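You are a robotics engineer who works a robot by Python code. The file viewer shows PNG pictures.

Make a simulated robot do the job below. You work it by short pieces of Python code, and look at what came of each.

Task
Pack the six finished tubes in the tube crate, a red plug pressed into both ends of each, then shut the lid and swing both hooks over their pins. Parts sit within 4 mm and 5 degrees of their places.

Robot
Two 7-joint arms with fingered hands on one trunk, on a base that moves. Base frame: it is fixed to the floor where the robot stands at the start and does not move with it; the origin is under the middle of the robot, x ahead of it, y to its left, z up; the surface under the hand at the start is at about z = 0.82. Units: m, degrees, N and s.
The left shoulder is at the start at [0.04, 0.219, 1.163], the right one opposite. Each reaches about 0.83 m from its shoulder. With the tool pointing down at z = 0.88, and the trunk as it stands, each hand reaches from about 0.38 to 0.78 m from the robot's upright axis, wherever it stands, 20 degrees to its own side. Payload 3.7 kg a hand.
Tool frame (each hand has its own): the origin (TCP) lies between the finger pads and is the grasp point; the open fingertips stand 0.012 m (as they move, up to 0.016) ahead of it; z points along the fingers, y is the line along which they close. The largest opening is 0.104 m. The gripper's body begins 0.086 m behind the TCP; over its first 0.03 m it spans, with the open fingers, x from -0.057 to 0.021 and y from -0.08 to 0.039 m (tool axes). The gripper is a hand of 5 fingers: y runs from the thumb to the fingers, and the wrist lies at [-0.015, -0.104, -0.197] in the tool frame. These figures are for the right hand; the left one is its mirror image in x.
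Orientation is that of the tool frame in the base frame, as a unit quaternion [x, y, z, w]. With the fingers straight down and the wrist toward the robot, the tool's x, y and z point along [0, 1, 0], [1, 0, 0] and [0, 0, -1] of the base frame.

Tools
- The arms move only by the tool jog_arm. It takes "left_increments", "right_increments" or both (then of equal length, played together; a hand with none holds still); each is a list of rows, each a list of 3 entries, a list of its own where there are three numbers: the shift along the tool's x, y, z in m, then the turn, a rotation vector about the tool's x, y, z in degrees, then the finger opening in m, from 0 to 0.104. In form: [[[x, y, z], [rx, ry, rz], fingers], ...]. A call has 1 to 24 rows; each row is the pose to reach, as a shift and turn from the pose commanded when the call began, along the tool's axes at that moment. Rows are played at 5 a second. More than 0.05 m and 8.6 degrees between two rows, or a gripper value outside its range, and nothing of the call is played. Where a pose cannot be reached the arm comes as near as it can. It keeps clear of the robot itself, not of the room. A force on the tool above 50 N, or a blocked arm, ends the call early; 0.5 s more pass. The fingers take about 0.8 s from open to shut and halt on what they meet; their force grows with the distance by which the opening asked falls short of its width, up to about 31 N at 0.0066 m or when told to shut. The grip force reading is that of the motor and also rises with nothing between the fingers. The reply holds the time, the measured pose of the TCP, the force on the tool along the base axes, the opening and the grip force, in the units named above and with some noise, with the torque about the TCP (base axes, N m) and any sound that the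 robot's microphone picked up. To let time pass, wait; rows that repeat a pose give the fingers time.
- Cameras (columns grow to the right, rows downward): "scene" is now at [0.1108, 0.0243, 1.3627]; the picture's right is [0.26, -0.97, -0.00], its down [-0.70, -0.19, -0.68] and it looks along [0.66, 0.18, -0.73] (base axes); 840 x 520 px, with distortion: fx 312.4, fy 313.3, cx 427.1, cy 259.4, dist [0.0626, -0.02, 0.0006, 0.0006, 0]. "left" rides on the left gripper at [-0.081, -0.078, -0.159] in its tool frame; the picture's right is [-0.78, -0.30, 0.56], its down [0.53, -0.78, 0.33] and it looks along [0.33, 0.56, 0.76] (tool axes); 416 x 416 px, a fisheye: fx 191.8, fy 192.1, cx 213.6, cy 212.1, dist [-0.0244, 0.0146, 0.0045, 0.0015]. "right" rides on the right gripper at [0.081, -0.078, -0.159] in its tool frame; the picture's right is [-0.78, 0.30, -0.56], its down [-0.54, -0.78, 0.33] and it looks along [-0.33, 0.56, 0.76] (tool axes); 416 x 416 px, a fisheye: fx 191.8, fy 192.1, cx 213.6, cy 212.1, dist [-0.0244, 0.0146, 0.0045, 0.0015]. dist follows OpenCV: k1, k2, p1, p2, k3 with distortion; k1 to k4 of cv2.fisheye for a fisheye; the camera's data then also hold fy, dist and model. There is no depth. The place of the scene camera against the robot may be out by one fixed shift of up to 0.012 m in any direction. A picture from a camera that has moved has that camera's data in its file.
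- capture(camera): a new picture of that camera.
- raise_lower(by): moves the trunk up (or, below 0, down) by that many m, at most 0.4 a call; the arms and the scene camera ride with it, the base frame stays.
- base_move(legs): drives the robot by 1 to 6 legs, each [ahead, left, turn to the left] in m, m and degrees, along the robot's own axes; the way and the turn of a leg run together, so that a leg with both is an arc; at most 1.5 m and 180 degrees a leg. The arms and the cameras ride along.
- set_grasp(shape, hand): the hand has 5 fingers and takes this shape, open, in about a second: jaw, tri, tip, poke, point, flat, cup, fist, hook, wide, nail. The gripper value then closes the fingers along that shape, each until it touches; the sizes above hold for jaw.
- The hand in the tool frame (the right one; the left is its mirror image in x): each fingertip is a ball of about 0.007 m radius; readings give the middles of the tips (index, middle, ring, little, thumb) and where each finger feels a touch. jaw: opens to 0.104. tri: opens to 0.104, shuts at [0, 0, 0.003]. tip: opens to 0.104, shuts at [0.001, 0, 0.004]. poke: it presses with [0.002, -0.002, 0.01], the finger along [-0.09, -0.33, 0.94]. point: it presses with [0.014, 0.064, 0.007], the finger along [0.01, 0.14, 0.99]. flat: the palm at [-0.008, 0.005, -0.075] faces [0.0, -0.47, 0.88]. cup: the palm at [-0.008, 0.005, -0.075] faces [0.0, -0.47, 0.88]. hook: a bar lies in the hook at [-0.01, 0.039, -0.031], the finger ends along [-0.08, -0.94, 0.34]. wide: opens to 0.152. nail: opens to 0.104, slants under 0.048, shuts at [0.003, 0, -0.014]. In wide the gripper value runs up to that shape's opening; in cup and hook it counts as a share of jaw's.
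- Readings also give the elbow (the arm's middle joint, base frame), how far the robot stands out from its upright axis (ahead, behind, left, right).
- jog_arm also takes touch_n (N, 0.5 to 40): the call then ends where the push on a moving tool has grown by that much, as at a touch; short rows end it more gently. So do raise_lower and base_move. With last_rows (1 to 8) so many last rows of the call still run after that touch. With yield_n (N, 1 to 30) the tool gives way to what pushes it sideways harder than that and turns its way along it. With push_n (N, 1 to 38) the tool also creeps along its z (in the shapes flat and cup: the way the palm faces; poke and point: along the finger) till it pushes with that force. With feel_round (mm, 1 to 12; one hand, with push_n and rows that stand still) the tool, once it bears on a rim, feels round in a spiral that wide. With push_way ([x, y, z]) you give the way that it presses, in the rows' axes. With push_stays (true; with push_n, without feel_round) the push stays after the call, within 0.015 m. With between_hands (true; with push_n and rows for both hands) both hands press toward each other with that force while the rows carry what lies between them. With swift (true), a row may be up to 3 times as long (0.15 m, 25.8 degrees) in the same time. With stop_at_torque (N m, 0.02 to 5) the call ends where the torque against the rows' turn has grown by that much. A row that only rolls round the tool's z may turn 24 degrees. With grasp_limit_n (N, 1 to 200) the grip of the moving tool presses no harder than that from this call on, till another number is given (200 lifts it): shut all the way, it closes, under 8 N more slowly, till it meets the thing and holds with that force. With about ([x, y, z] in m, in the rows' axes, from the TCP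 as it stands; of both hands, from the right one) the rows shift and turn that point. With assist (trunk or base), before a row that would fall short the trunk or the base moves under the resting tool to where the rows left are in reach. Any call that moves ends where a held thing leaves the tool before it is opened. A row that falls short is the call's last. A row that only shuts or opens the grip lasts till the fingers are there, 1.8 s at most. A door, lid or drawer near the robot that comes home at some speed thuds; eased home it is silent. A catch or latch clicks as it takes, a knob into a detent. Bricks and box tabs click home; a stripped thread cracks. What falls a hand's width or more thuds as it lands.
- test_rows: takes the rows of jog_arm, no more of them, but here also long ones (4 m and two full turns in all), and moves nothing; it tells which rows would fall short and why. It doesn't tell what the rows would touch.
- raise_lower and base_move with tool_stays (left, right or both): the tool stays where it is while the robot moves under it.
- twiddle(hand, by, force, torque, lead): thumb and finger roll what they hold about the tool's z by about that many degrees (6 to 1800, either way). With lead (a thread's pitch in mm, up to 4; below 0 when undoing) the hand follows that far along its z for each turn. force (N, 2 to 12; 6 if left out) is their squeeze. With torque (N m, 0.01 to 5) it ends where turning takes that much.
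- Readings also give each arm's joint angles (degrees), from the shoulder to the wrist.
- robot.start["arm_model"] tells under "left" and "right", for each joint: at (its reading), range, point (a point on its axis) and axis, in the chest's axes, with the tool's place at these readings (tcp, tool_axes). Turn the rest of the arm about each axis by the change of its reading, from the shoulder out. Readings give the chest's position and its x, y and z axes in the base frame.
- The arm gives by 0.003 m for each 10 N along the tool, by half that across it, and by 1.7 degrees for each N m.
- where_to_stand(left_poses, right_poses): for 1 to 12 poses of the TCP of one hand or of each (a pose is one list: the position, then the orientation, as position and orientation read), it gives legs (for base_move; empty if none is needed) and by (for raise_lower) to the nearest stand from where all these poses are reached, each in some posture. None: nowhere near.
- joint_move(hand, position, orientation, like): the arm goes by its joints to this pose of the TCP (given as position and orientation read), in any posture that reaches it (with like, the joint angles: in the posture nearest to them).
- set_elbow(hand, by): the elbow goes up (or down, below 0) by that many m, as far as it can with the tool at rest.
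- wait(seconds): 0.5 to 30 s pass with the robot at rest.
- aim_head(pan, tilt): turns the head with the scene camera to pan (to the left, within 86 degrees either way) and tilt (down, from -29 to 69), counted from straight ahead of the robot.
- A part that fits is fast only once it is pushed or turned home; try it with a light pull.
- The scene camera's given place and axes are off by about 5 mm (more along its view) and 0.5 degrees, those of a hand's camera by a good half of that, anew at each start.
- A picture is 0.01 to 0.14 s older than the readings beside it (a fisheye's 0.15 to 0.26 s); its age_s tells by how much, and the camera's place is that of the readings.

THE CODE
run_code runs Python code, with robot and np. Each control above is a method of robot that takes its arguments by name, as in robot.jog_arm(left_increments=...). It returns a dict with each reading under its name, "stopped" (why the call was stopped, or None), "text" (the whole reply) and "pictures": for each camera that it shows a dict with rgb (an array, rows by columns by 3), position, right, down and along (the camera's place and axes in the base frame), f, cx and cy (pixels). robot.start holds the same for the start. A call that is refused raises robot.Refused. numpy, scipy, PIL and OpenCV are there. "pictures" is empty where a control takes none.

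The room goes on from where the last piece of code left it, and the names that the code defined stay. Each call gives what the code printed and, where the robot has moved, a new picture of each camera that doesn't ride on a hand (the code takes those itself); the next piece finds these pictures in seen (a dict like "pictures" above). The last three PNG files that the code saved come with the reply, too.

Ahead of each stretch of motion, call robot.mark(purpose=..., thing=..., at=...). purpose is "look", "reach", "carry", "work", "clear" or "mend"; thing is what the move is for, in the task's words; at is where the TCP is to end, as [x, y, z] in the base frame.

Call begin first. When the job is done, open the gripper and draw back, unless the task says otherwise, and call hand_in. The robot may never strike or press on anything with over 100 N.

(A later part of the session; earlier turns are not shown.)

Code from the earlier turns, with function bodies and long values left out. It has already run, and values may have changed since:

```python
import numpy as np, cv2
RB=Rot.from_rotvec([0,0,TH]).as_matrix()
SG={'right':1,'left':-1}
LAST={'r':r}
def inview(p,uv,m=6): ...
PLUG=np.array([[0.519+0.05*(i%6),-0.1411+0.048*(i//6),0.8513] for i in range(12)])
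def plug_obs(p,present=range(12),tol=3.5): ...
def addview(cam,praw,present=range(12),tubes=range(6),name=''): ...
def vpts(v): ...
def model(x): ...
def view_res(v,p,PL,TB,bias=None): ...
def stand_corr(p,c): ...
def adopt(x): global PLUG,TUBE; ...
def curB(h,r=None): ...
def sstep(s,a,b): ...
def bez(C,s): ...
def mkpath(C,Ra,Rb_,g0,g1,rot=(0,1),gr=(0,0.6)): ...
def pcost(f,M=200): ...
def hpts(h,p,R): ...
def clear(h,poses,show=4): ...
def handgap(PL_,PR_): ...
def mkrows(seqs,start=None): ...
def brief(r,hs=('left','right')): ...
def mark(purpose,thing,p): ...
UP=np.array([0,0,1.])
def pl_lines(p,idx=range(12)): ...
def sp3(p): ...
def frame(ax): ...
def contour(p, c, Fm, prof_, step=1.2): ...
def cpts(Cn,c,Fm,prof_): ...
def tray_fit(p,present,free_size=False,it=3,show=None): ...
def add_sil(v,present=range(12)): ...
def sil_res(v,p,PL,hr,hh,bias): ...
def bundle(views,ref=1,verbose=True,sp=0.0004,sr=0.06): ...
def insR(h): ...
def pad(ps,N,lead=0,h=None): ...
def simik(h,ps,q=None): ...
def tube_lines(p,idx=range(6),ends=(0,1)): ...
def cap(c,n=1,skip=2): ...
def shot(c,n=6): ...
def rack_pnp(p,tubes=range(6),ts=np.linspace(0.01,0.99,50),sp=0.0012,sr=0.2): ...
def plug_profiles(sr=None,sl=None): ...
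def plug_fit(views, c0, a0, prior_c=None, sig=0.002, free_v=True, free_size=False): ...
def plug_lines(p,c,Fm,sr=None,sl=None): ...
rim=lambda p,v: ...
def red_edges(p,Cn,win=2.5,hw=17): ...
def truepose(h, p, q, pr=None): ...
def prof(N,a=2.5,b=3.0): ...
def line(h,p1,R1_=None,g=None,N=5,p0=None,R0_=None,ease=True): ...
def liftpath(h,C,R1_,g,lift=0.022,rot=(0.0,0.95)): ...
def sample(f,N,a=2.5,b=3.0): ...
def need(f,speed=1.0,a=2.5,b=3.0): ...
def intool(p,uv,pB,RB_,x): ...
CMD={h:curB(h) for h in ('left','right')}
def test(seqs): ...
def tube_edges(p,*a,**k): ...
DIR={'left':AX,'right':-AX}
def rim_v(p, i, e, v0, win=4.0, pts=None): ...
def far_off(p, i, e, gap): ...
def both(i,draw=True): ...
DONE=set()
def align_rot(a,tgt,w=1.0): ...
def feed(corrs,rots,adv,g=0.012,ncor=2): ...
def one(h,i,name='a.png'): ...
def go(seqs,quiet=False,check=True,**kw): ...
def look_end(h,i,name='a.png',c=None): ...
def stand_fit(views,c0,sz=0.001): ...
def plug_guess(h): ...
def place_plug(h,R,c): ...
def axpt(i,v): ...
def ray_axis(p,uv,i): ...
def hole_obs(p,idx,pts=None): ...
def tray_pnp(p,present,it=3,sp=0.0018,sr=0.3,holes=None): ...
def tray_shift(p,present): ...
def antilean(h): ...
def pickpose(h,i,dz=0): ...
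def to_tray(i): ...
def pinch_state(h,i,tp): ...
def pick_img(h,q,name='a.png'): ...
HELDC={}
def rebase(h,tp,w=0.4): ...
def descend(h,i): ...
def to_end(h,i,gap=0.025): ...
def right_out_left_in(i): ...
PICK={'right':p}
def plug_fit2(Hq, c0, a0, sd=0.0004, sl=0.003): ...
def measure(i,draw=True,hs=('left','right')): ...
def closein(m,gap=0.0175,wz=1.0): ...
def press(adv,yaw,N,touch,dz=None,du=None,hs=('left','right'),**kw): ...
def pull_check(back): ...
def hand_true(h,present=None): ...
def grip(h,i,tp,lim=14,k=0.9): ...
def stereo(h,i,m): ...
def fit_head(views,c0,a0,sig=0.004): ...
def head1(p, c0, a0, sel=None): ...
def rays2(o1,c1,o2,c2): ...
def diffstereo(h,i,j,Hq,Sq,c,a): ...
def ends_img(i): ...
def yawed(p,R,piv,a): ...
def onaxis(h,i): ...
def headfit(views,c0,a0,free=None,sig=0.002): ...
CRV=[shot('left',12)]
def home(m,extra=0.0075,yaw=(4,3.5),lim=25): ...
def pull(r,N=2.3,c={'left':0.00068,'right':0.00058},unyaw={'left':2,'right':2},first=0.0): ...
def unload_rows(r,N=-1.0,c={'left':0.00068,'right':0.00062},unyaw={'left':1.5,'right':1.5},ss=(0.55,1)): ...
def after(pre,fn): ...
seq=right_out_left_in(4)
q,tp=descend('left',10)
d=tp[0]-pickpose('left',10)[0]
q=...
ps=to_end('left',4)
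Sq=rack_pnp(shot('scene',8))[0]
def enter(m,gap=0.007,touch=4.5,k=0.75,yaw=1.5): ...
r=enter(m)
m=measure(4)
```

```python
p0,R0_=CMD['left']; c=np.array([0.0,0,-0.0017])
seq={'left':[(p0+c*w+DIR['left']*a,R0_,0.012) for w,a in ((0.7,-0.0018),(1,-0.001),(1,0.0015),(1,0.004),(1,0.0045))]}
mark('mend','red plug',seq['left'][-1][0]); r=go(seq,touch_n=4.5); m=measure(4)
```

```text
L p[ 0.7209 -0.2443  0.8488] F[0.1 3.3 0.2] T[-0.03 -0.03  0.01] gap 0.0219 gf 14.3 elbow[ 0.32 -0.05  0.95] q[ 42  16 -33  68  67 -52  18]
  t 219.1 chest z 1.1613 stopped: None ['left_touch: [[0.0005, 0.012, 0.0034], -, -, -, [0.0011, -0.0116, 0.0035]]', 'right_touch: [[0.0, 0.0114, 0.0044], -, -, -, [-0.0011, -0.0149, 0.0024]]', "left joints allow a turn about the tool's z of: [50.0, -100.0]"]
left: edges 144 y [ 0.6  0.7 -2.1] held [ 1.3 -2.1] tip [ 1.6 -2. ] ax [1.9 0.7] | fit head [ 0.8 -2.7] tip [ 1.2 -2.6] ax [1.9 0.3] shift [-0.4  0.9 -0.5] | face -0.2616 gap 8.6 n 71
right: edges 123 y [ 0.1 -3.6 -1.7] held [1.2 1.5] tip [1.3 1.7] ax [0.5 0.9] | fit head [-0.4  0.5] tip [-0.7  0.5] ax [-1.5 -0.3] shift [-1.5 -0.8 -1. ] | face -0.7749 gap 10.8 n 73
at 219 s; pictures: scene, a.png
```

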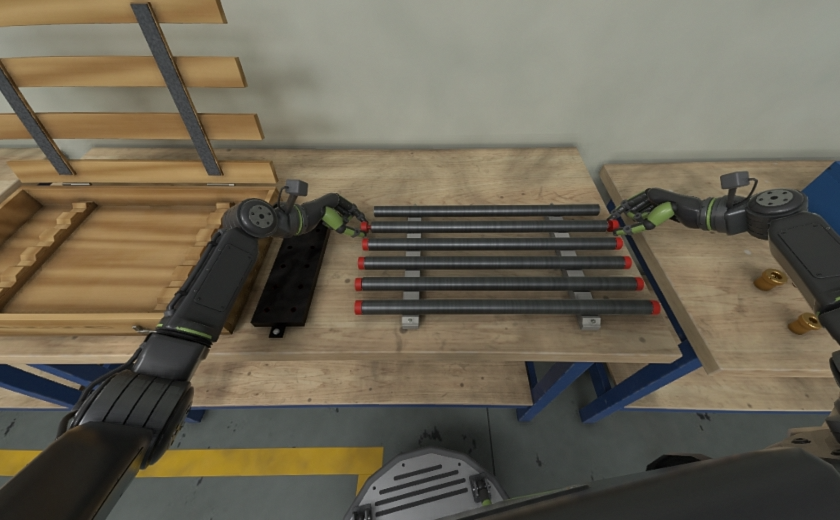

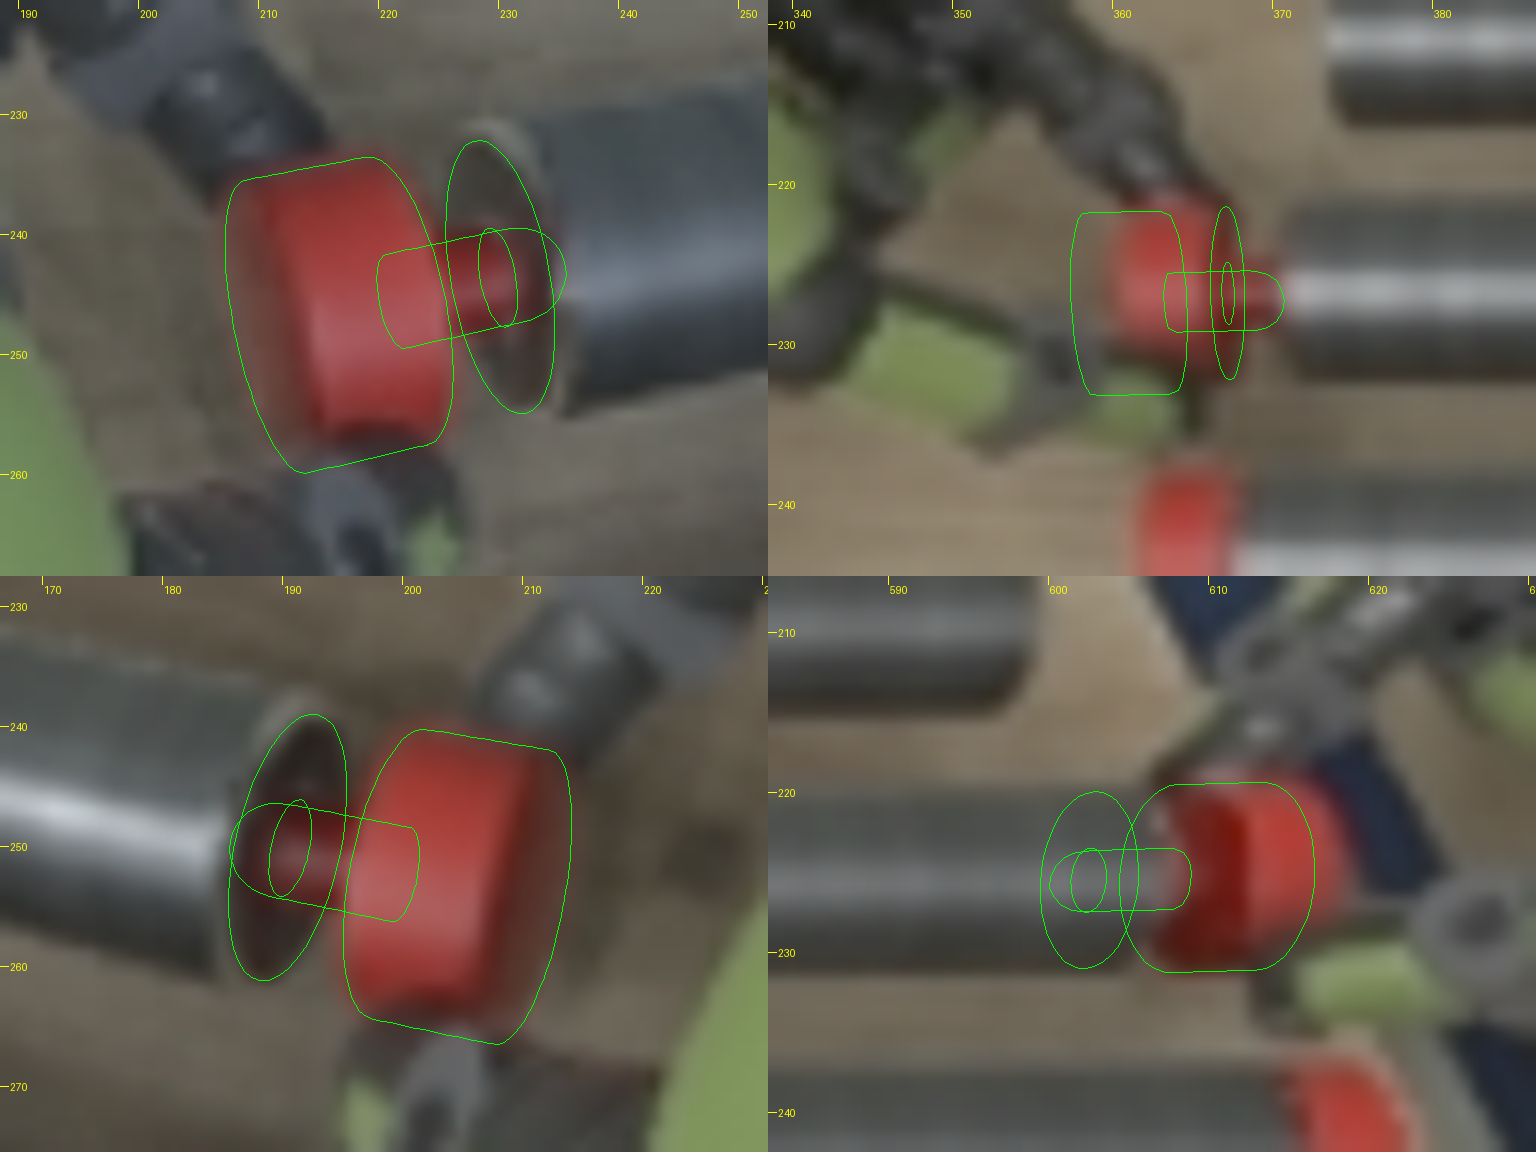

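```python
r=home(m,extra=0.007,yaw=(2.5,3.5),lim=25); ends_img(4); print(r['left_fingertips'][::4],r['right_fingertips'][::4])
```

```text
L p[ 0.7218 -0.2564  0.8495] F[ 0.6 11.3  0.5] T[ 0.01 -0.03  0.02] gap 0.0178 gf 24.9 elbow[ 0.32 -0.06  0.94] q[ 41  16 -33  71  61 -51  25]
  R p[ 0.7228 -0.7824  0.8517] F[ -1.5 -13.5   2.8] T[-0.09 -0.    0.04] gap 0.0189 gf 25.3 elbow[ 0.32 -0.87  1.03] q[ 10  64  -8  66 116 -49  -9]
  t 221.1 chest z 1.1617 stopped: None ['left_touch: [[0.0, 0.0129, 0.0042], -, -, -, [0.0021, -0.0117, 0.0024]]', 'right_touch: [[0.0002, 0.0111, 0.0029], -, -, -, [-0.0029, -0.0134, 0.0026]]', "left joints allow a turn about the tool's z of: [60.0, -100.0]", "right joints allow a turn about the tool's z of: [120.0, -40.0]", 'heard: snap, snap']
[[0.0001, 0.0161, 0.0043], [0.0023, -0.0169, 0.0022]] [[0.001, 0.0153, 0.0036], [-0.0033, -0.0187, 0.0029]]
at 221 s; pictures: scene, a.png
```

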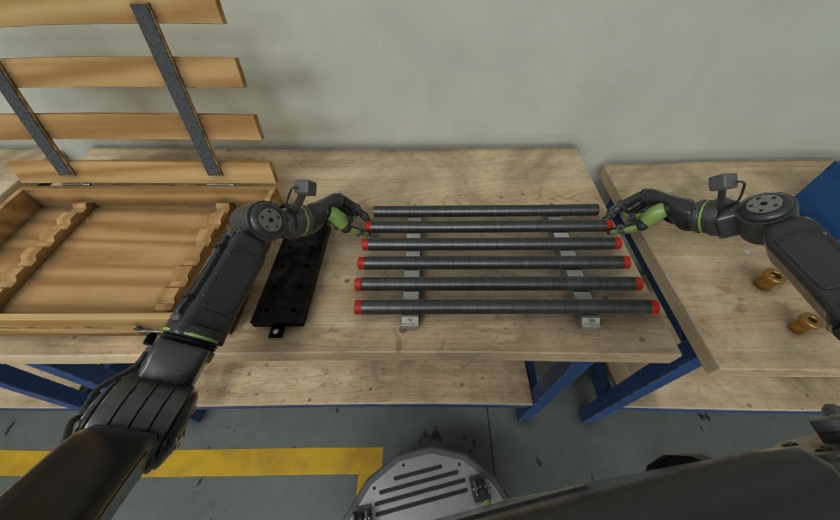

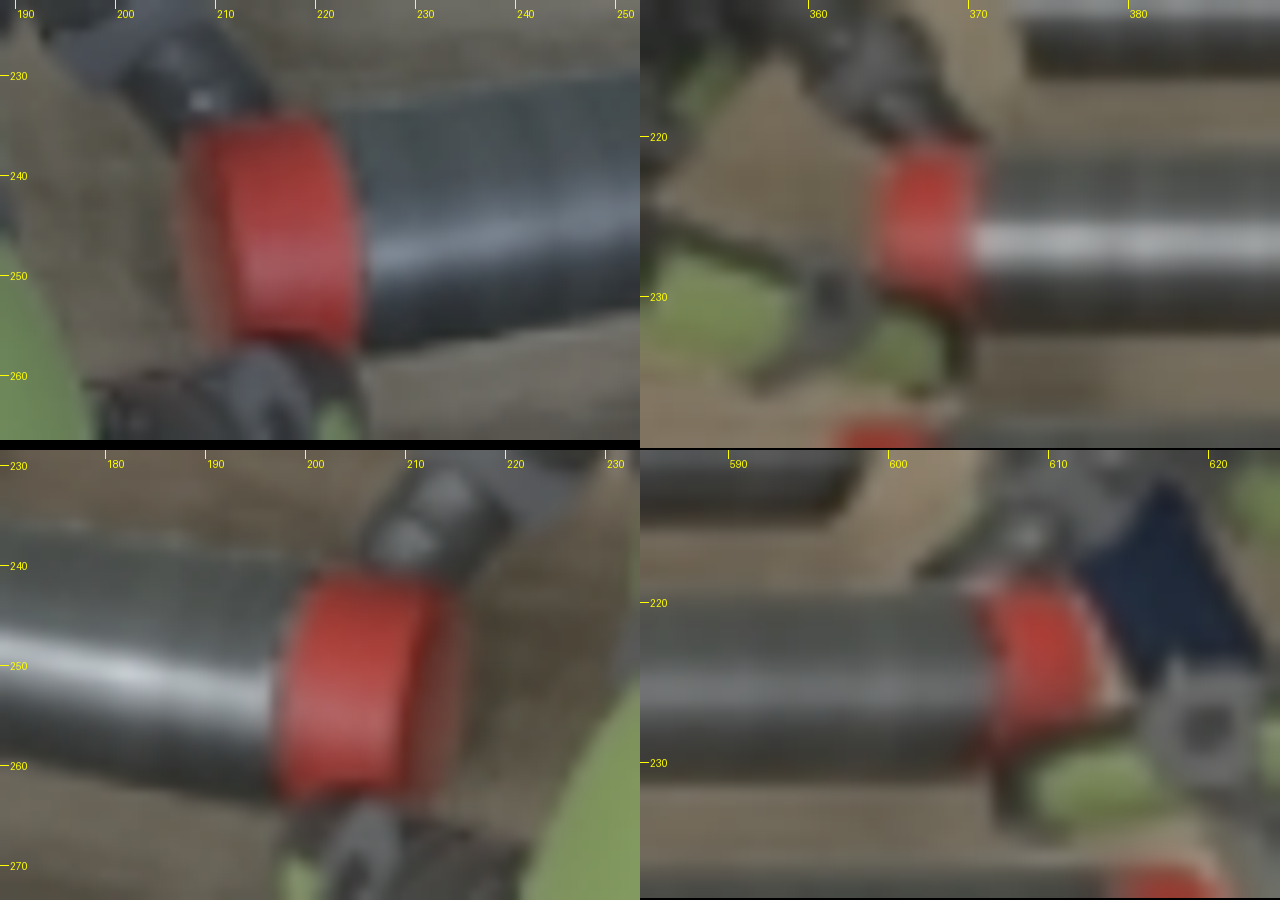

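```python
def pull(r,N=2.0,c={'left':0.00072,'right':0.00066},unyaw={'left':2.5,'right':3},lim=16):
    seq={}
    for h in ('left','right'):
        F=abs((RB.T@np.array(r[h+'_wrist_force']))[1]); b=(F+N)*c[h]
        p0,R0_=CMD[h]; seq[h]=[]
        for s in (0.4,0.8,1):
            p_,R_=yawed(p0,R0_,p0+DIR[h]*0.005,SG[h]*unyaw[h]*s); seq[h].append((p_-DIR[h]*b*s,R_,0.012))
    mark('work','red plug',seq['right'][-1][0])
    return go(seq,grasp_limit_n=lim)
r=pull(r); ends_img(4)
DONE.add(4); seq=to_tray(5); print(len(seq['right']),test(seq))
```

```text
L p[ 0.7206 -0.2527  0.849 ] F[ 1.9 -2.2 -2.1] T[-0.01 -0.03 -0.04] gap 0.0187 gf 15.7 elbow[ 0.32 -0.06  0.94] q[ 42  16 -33  68  66 -52  19]
  R p[ 0.7234 -0.7851  0.849 ] F[0.2 0.1 1.4] T[ 0.02 -0.05  0.15] gap 0.0205 gf 16.1 elbow[ 0.33 -0.86  1.02] q[ 15  62  -9  60 116 -56 -14]
  t 222.8 chest z 1.1614 stopped: None ['left_touch: [[-0.0008, 0.0132, 0.0037], -, -, -, [-0.0021, -0.0118, 0.0028]]', 'right_touch: [[-0.0003, 0.012, 0.0046], -, -, -, [0.003, -0.0131, 0.0026]]', "left joints allow a turn about the tool's z of: [50.0, -100.0]", "right joints allow a turn about the tool's z of: [120.0, -30.0]"]
22 every row is in reach
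at 223 s; pictures: scene, a.png
```

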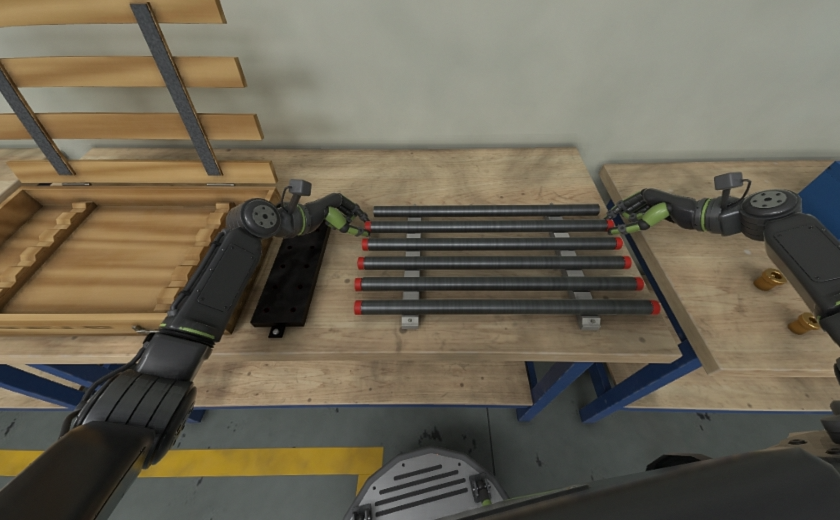

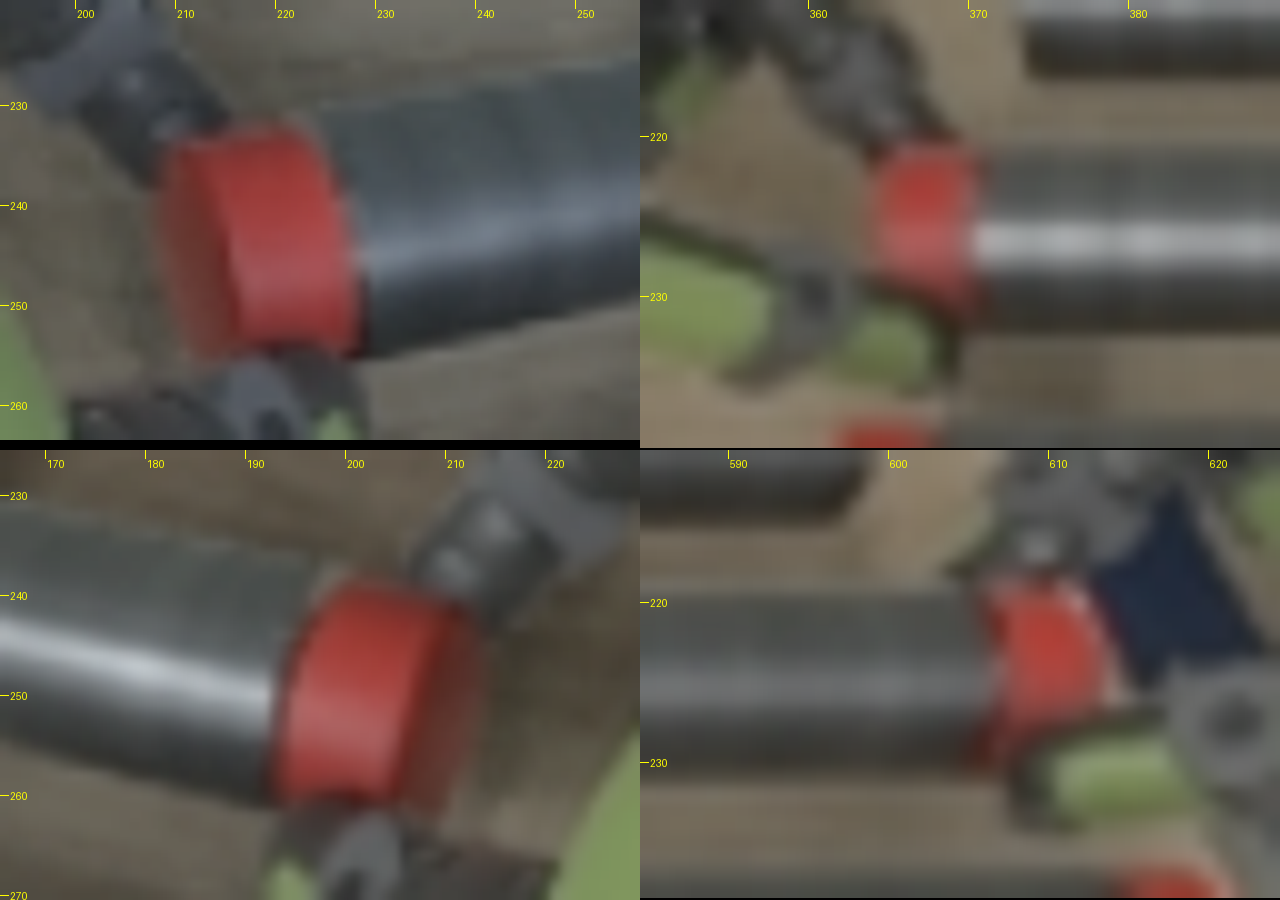

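```python
def to_tray(i):
    seq={}; open_=0.033
    for h in ('left','right'):
        p0,R0_=CMD[h]
        if h=='right':
            p1,R1_=pickpose(h,i,0.026)
            f=mkpath([p0+UP*0.0,p0+[0.0,-0.012,0.11],np.array([max(0.70,p0[0]+0.02),-0.62,1.02]),np.array([max(0.66,p1[0]),-0.33,1.0]),p1+[0,-0.01,0.11],p1],R0_,R1_,open_,0.038,rot=(0.08,0.92))
        else:
            p1=np.array([min(0.72,PLUG[i+6,0]+0.01),0.015,1.0]); R1_=pickpose(h,i+6)[1]
            f=mkpath([p0,p0+[0,0.015,0.10],p1+[0,-0.12,0.0],p1],R0_,R1_,open_,0.038,rot=(0.12,1.0))
        seq[h]=[(p0,R0_,open_)]+sample(f,need(f,1.0 if h=='right' else 0.9))
    N=max(len(s) for s in seq.values()); return {h:pad(s,N) for h,s in seq.items()}
seq=to_tray(5); print(test({'right':seq['right']+[pickpose('right',5)+(0.036,)]}))
mark('reach','red plug',seq['right'][-1][0]); r=go(seq)
CRV.append(shot('left',12))
q,tp=descend('right',5); pick_img('right',q); print(tp[0]-pickpose('right',5)[0])
```

```text
every row is in reach
  L p[0.7181 0.0149 0.9967] F[ 0.2 -0.6  0. ] T[0.02 0.03 0.  ] gap 0.039 gf 0.0 elbow[0.3  0.08 1.07] q[ 64  43 -54  91  37 -63 -18]
  R p[ 0.7755 -0.1417  0.8743] F[ 0.2 -0.1  0.3] T[-0.02  0.   -0.01] gap 0.0375 gf 0.1 elbow[ 0.49 -0.5   1.05] q[ 68  -4 -64  37  86 -38 -97]
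  t 228.9 chest z 1.1632 stopped: None ["left joints allow a turn about the tool's z of: [110.0, -190.0]", "right joints allow a turn about the tool's z of: [60.0, -10.0]"]
above: (109, {1: [-0.0, 0.0], 2: [-0.2, -0.2], 3: [0.1, 0.1], 4: [0.1, -0.5], 7: [-0.1, -0.0], 8: [0.1, 0.0], 9: [0.3, 0.1], 10: [0.0, -0.1]}) deep 8.2 side 0.1 below top -21.0 rot [ 0.3 -0.3 -0.4] true-read [-0.9  2.3  1.8] true-cmd [ 5.   2.3 -0. ]
  R p[ 0.7701 -0.1425  0.85  ] F[ 0.5 -0.4  0.2] T[0.01 0.02 0.  ] gap 0.0355 gf 0.0 elbow[ 0.5  -0.51  1.05] q[ 68  -3 -74  37  95 -32 -99]
  t 230.2 chest z 1.1629 stopped: None ["right joints allow a turn about the tool's z of: [20.0, -10.0]"]
down: (55, {1: [0.0, 0.0], 2: [-0.1, -0.1], 3: [0.2, 0.2], 4: [0.2, -0.1], 7: [-0.1, -0.1], 8: [-0.1, -0.1], 9: [0.1, 0.1], 10: [0.1, 0.3]}) deep 2.3 side -0.6 below top 4.3 rot [ 0.1 -0.3 -0.5]
[-0.0001 -0.0007  0.0007]
at 230 s; pictures: scene, a.png
```

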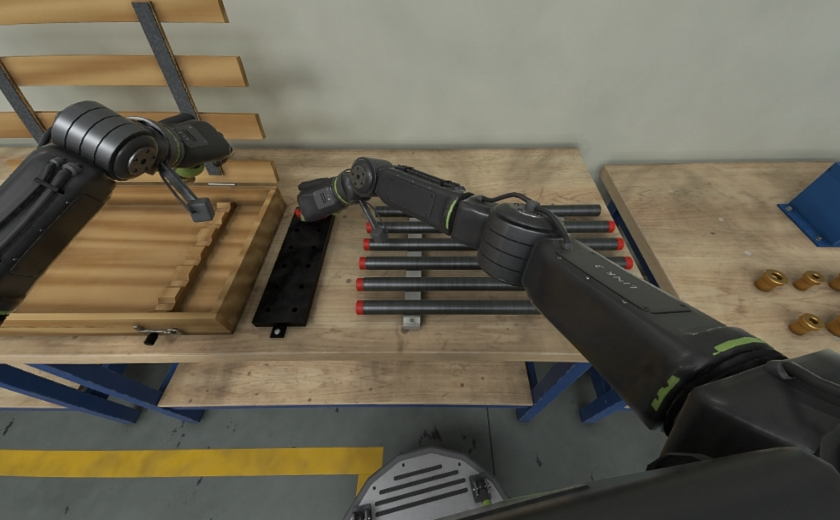

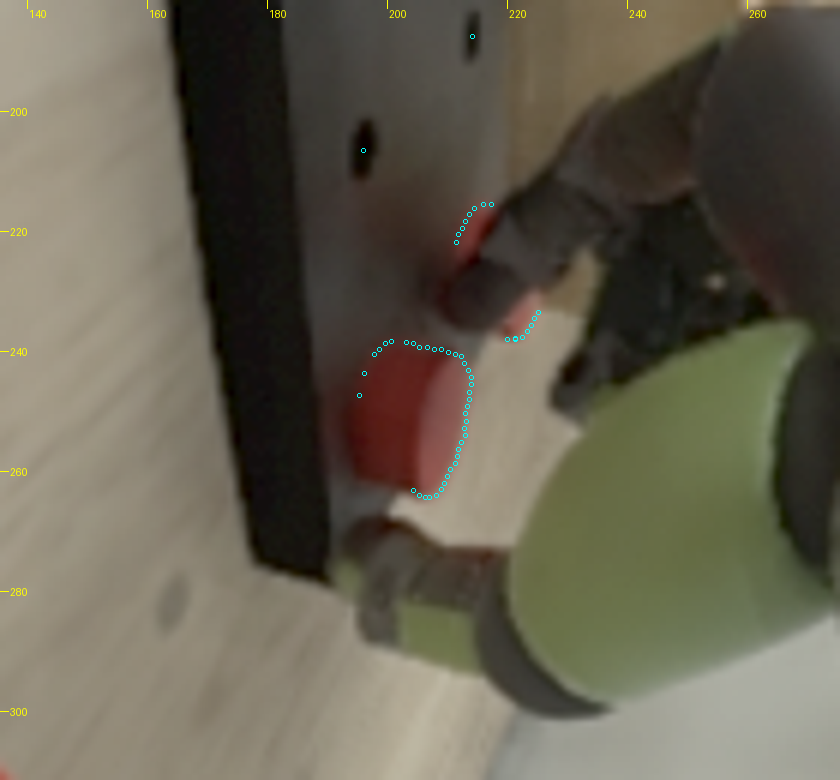

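```python
q=grip('right',5,tp); pick_img('right',q)
seq=right_out_left_in(5); print(test(seq))
print(test({'left':seq['left']+[pickpose('left',11)+(0.036,)]}) if len(seq['left'])<24 else '')
```

```text
R p[ 0.7692 -0.1421  0.8491] F[ 0.1 -0.2  1.4] T[0.02 0.04 0.02] gap 0.0249 gf 6.1 elbow[ 0.5  -0.5   1.05] q[ 68  -3 -74  36  95 -32 -99]
  t 231.8 chest z 1.163 stopped: None ['left_mean force: [0.0, -0.1, 0.01]', 'right_mean force: [0.37, 0.35, 0.57]', 'right_touch: [[0.0008, 0.013, 0.0055], -, -, -, [0.0012, -0.0125, 0.0023]]', "right joints allow a turn about the tool's z of: [20.0, -10.0]"]
shut: (32, {1: [-0.0, 0.1], 2: [-0.0, -0.2], 3: [0.2, 0.1], 4: [0.2, -0.3], 7: [-0.1, -0.1], 8: [0.0, 0.0], 9: [0.2, 0.0], 10: [0.2, 0.1]}) deep 2.0 side 0.3 below top 5.2 rot [ 0.2 -0.1 -0.5] [[0.0006, 0.0169, 0.0033], [0.0011, -0.0197, 0.0023]]
[-0.0146  0.0392  0.1929] 0.19735019542694585 (array([ 0.0058, -0.001 ,  0.0056]), array([ 0.7096, -0.0029,  0.7046]))
every row is in reach
every row is in reach
at 232 s; pictures: scene, a.png
```

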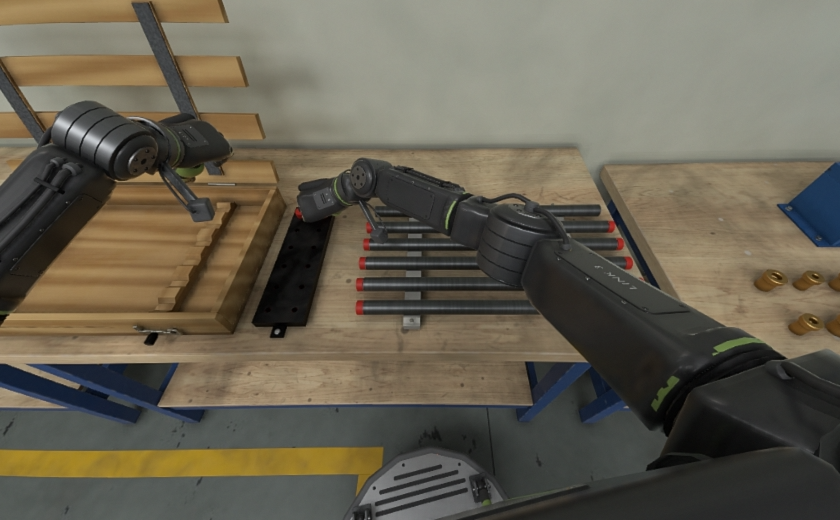

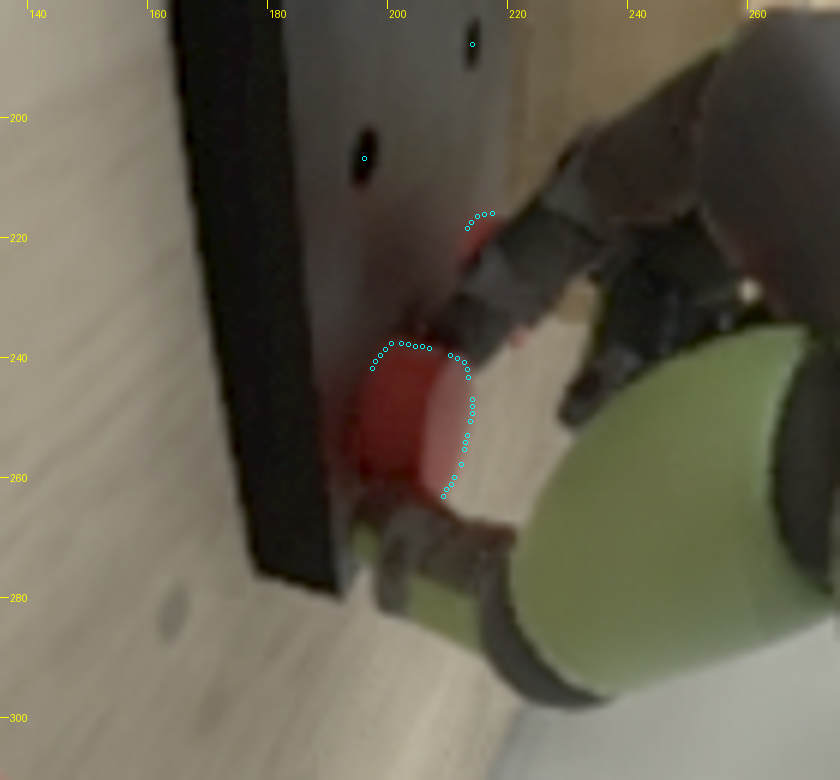

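```python
mark('carry','red plug',seq['right'][-1][0]); r=go(seq)
assert r['stopped'] is None and r['right_finger_gap']>0.018
q,tp=descend('left',11)
d=tp[0]-pickpose('left',11)[0]; print(d)
pick_img('left',q)
```

```text
R p[ 0.767  -0.8101  0.8495] F[-0.7  0.3 -0.5] T[-0.01  0.02 -0.02] gap 0.0216 gf 14.3 elbow[ 0.4  -0.85  1.07] q[ 50  62 -57  35 142 -58 -30]
  L p[ 0.7673 -0.0956  0.8756] F[ 0.3 -0.8  0.6] T[ 0.03 -0.01 -0.02] gap 0.039 gf 0.1 elbow[ 0.35 -0.01  1.01] q[ 57  24 -60  76  17 -55  -6]
  t 237.5 chest z 1.1627 stopped: None ['right_touch: [[0.0023, 0.0124, 0.0042], -, -, -, [0.0013, -0.0116, 0.0032]]', "left joints allow a turn about the tool's z of: [80.0, -110.0]", "right joints allow a turn about the tool's z of: [90.0, -10.0]"]
above: (58, {2: [0.3, -0.0], 4: [-0.0, 0.0], 5: [-0.1, 0.1], 8: [-0.1, -0.0], 9: [-0.1, -0.1], 10: [-0.0, 0.1]}) deep 0.5 side -1.4 below top -22.6 rot [-0.3  0.3  0.3] true-read [0.2 0.3 2.2] true-cmd [-2.3 -1.   1.6]
  L p[ 0.7722 -0.093   0.8463] F[0.7 0.1 1.1] T[-0.01  0.02  0.02] gap 0.0378 gf 0.1 elbow[ 0.35 -0.02  1.  ] q[ 55  23 -61  72  14 -52  -6]
  t 238.8 chest z 1.1627 stopped: None ['left_touch: [[-0.0055, 0.0243, 0.0085], -, -, -, -]', 'right_touch: [[0.001, 0.013, 0.004], -, -, -, [0.0013, -0.0126, 0.0022]]', "left joints allow a turn about the tool's z of: [70.0, -110.0]"]
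down: (34, {2: [0.0, 0.1], 4: [-0.6, -0.1], 5: [-0.8, -0.1], 8: [-0.0, -0.2], 9: [-0.1, 0.0], 10: [0.1, 0.2]}) deep 6.2 side 0.1 below top 6.6 rot [-0.   0.1  0.2]
[ 0.0019  0.0029 -0.0016]
at 239 s; pictures: scene, a.png
```

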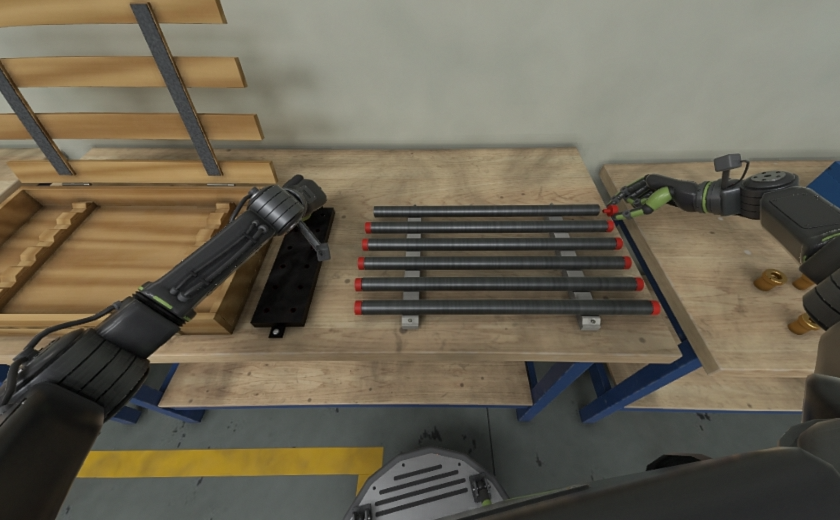

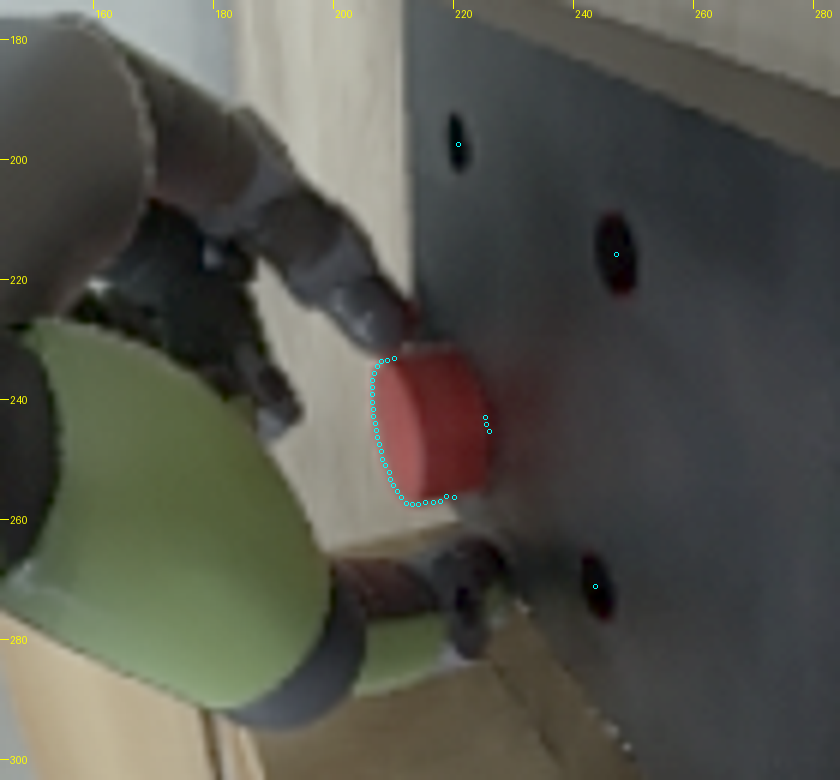

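```python
q=grip('left',11,tp,k=0.85); pick_img('left',q)
ho=hole_obs(q,[4,10]); print(ho,np.linalg.norm(ho[4]-ho[10]))
ho7=hole_obs(PICK['left'],[0,6]); print(ho7,np.linalg.norm(ho7[0]-ho7[6]))
ps=to_end('left',5); print(test({'left':ps}))
```

```text
L p[ 0.7694 -0.0961  0.8475] F[0.6 0.3 0.3] T[ 0.01 -0.01 -0.02] gap 0.0271 gf 6.3 elbow[ 0.34 -0.02  1.  ] q[ 55  23 -61  73  14 -52  -5]
  t 239.9 chest z 1.1627 stopped: None ['left_mean force: [0.67, 0.21, 0.18]', 'left_touch: [[-0.0016, 0.0133, 0.0034], -, -, -, [0.0002, -0.0119, 0.0024]]', 'right_mean force: [-0.18, 0.12, -0.07]', 'right_touch: [[0.0007, 0.0127, 0.0041], -, -, -, [0.0008, -0.0118, 0.0029]]', "left joints allow a turn about the tool's z of: [70.0, -110.0]"]
shut: (23, {2: [0.0, -0.0], 4: [-0.0, 0.2], 5: [-0.1, -0.0], 8: [-0.0, -0.0], 9: [-0.1, 0.1], 10: [-0.0, 0.7]}) deep 1.4 side -0.5 below top 6.6 rot [0.2 0.1 0.2] [[-0.0001, 0.0184, 0.0026], [0.0006, -0.0176, 0.0025]]
[0.0082 0.0334 0.1953] 0.19835569921222107 (array([-0.0044, -0.0001,  0.0051]), array([-0.7083,  0.0034,  0.7059]))
{4: array([246.5272, 217.9839]), 10: array([243.9633, 271.3657])} 53.44333017950251
{0: array([248.3696, 217.303 ]), 6: array([245.1234, 271.3397])} 54.13421046177458
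every row is in reach
at 240 s; pictures: scene, a.png
```

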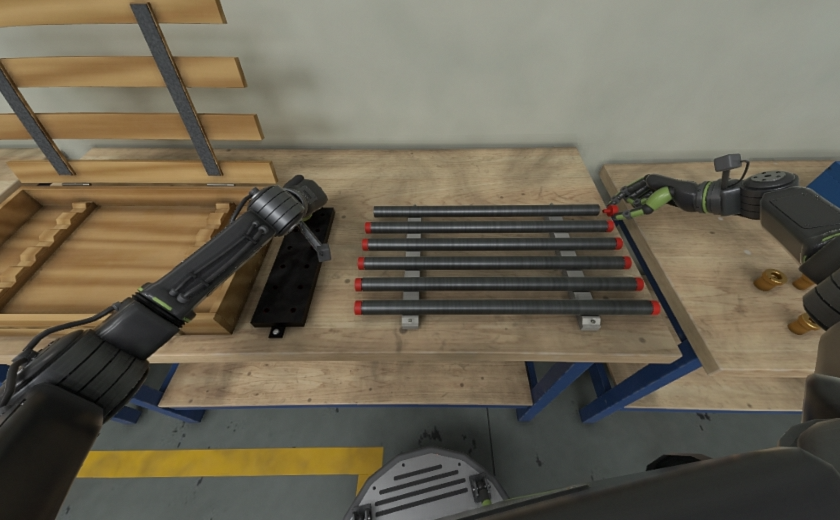

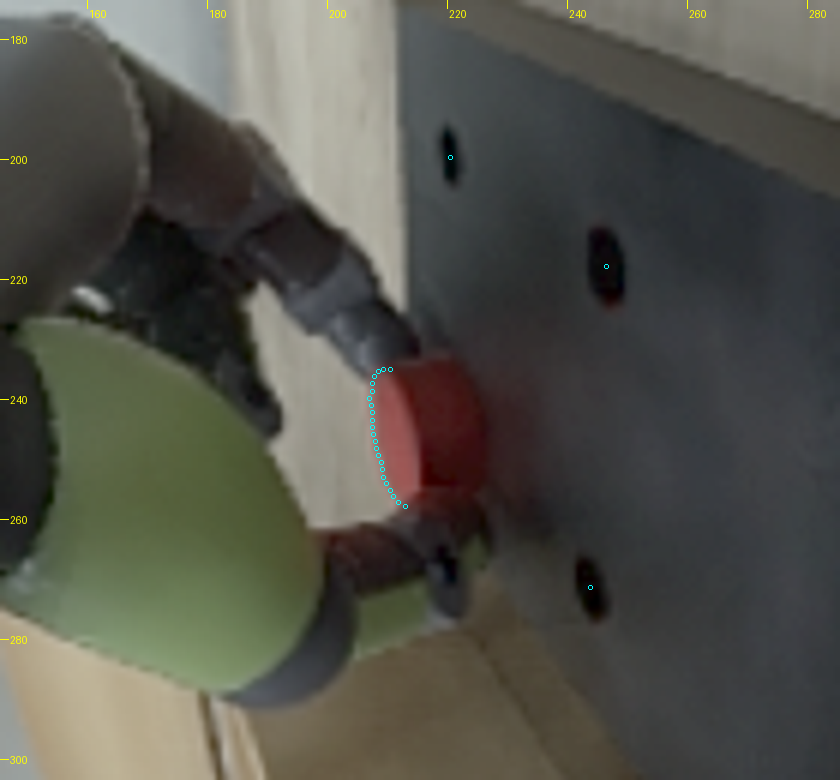

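```python
HELDC['left']=HELDC['left']*0.1961/np.linalg.norm(HELDC['left'])
mark('carry','red plug',ps[-1][0]); r=go({'left':ps}); m=measure(5); m0=m
Sq=rack_pnp(shot('scene',8))[0]; f=m['right']['f']; X=diffstereo('right',5,4,m['right']['H'],Sq,f['c'],f['a'])
```

```text
L p[ 0.7703 -0.234   0.8521] F[-0.  -0.2  0.1] T[-0.01  0.    0.02] gap 0.0223 gf 6.6 elbow[ 0.37 -0.09  0.98] q[ 52   8 -27  46  69 -54   4]
  t 244.0 chest z 1.1626 stopped: None ['left_touch: [[0.0005, 0.013, 0.0034], -, -, -, [-0.0005, -0.0126, 0.0039]]', 'right_touch: [[0.0011, 0.0132, 0.0044], -, -, -, [0.001, -0.0118, 0.0035]]', "left joints allow a turn about the tool's z of: [20.0, -70.0]"]
left: edges 113 y [-0.3 -1.7 -0.3] held [-0.1  2.4] tip [-0.1  2.4] ax [ 0.5 -0.1] | fit head [-1.4  1.9] tip [-1.4  1.6] ax [ 0.1 -1.4] shift [-1.3 -0.2 -0.6] | face -0.2626 gap 20.8 n 98
right: edges 102 y [ 0.6 -2.3  0.4] held [-4.5 -0.2] tip [-4.4 -0.3] ax [ 0.3 -0.2] | fit head [-3.9  0.1] tip [-3.9 -0.1] ax [-0.4 -1. ] shift [0.6 0.2 0.3] | face -0.7767 gap 24.1 n 99
ref [ 0.7215 -0.7772  0.8513] 0.4 scene shift [-0.4 -2.3  1.3] held [ 0.7672 -0.8012  0.8525] [-4.4 -0.   1.2] miss 0.7 (158, 28, 110, 18) dist 0.1961 0.1974
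at 244 s; pictures: scene, a.png
```

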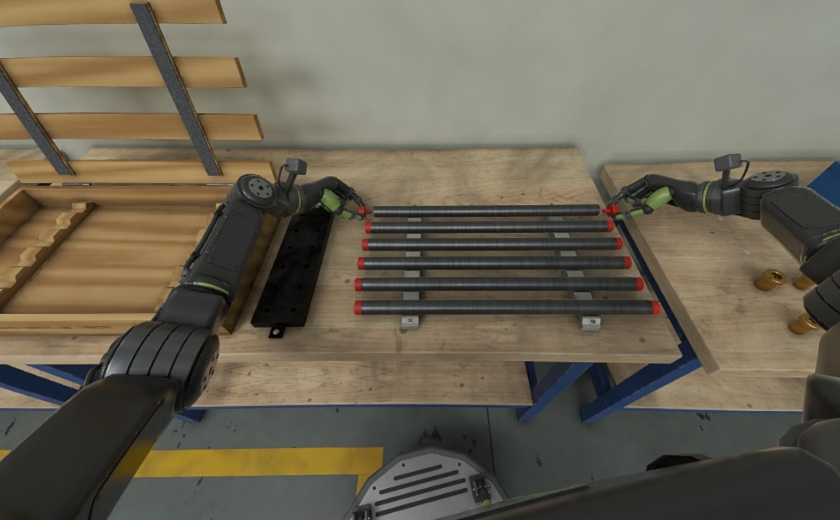

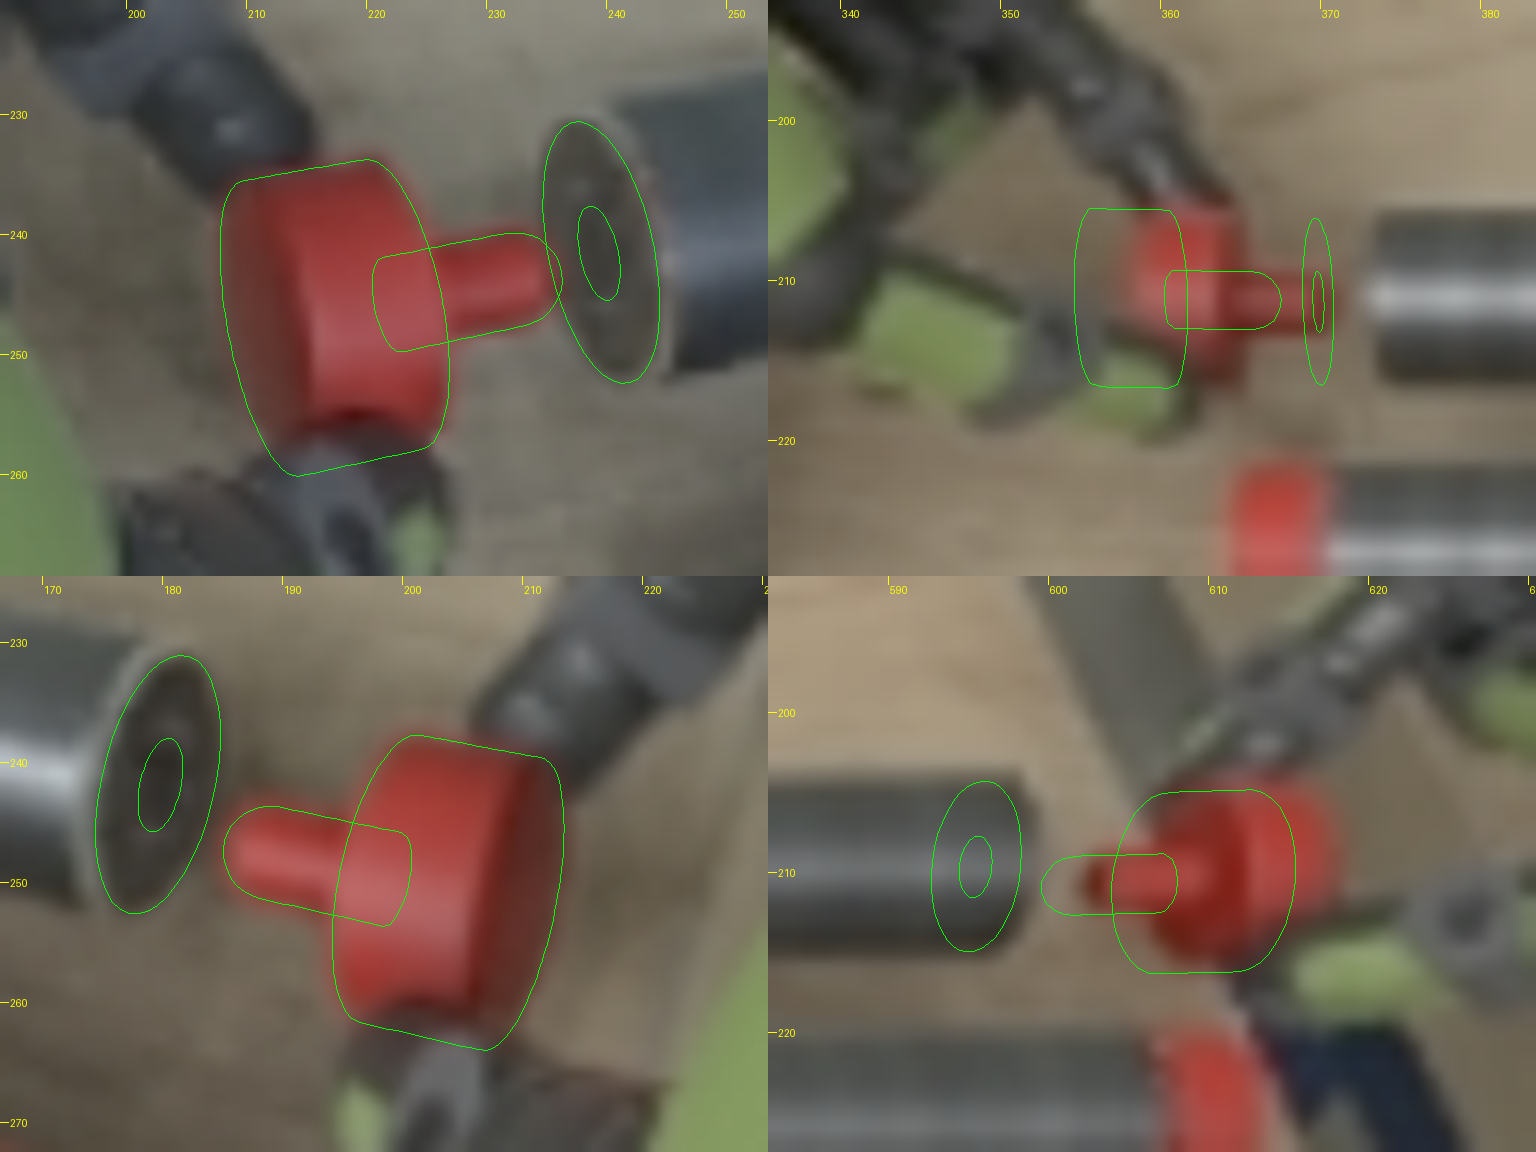

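```python
HELDC['right']=HELDC['right']*0.1966/np.linalg.norm(HELDC['right'])
m=measure(5,draw=False)
def vtest(adv):
    seq={}
    for h in adv:
        p0,R0_=CMD[h]; p_,R_=yawed(p0,R0_,p0+DIR[h]*0.005,-SG[h]*6); seq[h]=[(p_+DIR[h]*adv[h]+[0.004,0,0],R_,0.012)]
    return test(seq)
print(vtest({'left':0.032,'right':0.035}))
r=closein(m,gap=0.018); m=measure(5)
Sq=rack_pnp(shot('scene',8))[0]; f=m['right']['f']; X=diffstereo('right',5,4,m['right']['H'],Sq,f['c'],f['a'])
```

```text
left: edges 113 y [-0.3 -1.8 -0.3] held [-0.2  2.4] tip [-0.1  2.4] ax [ 0.6 -0.1] | fit head [-1.4  1.9] tip [-1.4  1.6] ax [ 0.2 -1.4] shift [-1.3 -0.2 -0.5] | face -0.2625 gap 20.8 n 100
right: edges 104 y [ 0.6 -2.4  0.3] held [-4.9  0.5] tip [-4.8  0.5] ax [ 0.3 -0.2] | fit head [-4.3  0.8] tip [-4.3  0.5] ax [-0.1 -1.3] shift [0.6 0.1 0.3] | face -0.7766 gap 24.4 n 93
every row is in reach
  L p[ 0.773  -0.2352  0.8507] F[-0.4 -0.1  0.1] T[0.05 0.01 0.02] gap 0.0223 gf 6.3 elbow[ 0.37 -0.09  0.98] q[ 52   7 -26  44  70 -54   2]
  R p[ 0.7734 -0.8034  0.8516] F[ 0.8 -0.   0.1] T[ 0.02 -0.    0.  ] gap 0.0216 gf 14.0 elbow[ 0.41 -0.84  1.06] q[ 52  60 -57  31 141 -60 -30]
  t 245.0 chest z 1.1626 stopped: None ['left_touch: [[0.0001, 0.0125, 0.0034], -, -, -, [0.0004, -0.012, 0.0036]]', 'right_touch: [[0.0004, 0.0133, 0.0041], -, -, -, [0.0008, -0.0114, 0.0031]]', "left joints allow a turn about the tool's z of: [20.0, -70.0]", "right joints allow a turn about the tool's z of: [90.0, 0.0]"]
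left: edges 114 y [-0.5 -1.3  0.8] held [ 1.7 -0. ] tip [1.8 0.1] ax [0.5 0.5] | fit head [ 0.4 -0.6] tip [ 0.4 -0.7] ax [ 0.1 -0.4] shift [-1.3 -0.2 -0.6] | face -0.2620 gap 19.6 n 99
right: edges 100 y [ 0.4 -3.2 -0.8] held [0.4 2.6] tip [0.4 2.7] ax [-0.1  0.8] | fit head [1.  2.9] tip [0.8 2.8] ax [-1.  -0.6] shift [0.6 0.1 0.3] | face -0.7760 gap 20.2 n 92
ref [ 0.7215 -0.7767  0.8513] 1.0 scene shift [-0.9 -2.8  1.2] held [ 0.7731 -0.7955  0.8527] [1.5 0.  1.4] miss 0.1 (158, 28, 99, 18) dist 0.1983 0.1966
at 245 s; pictures: scene, a.png
```

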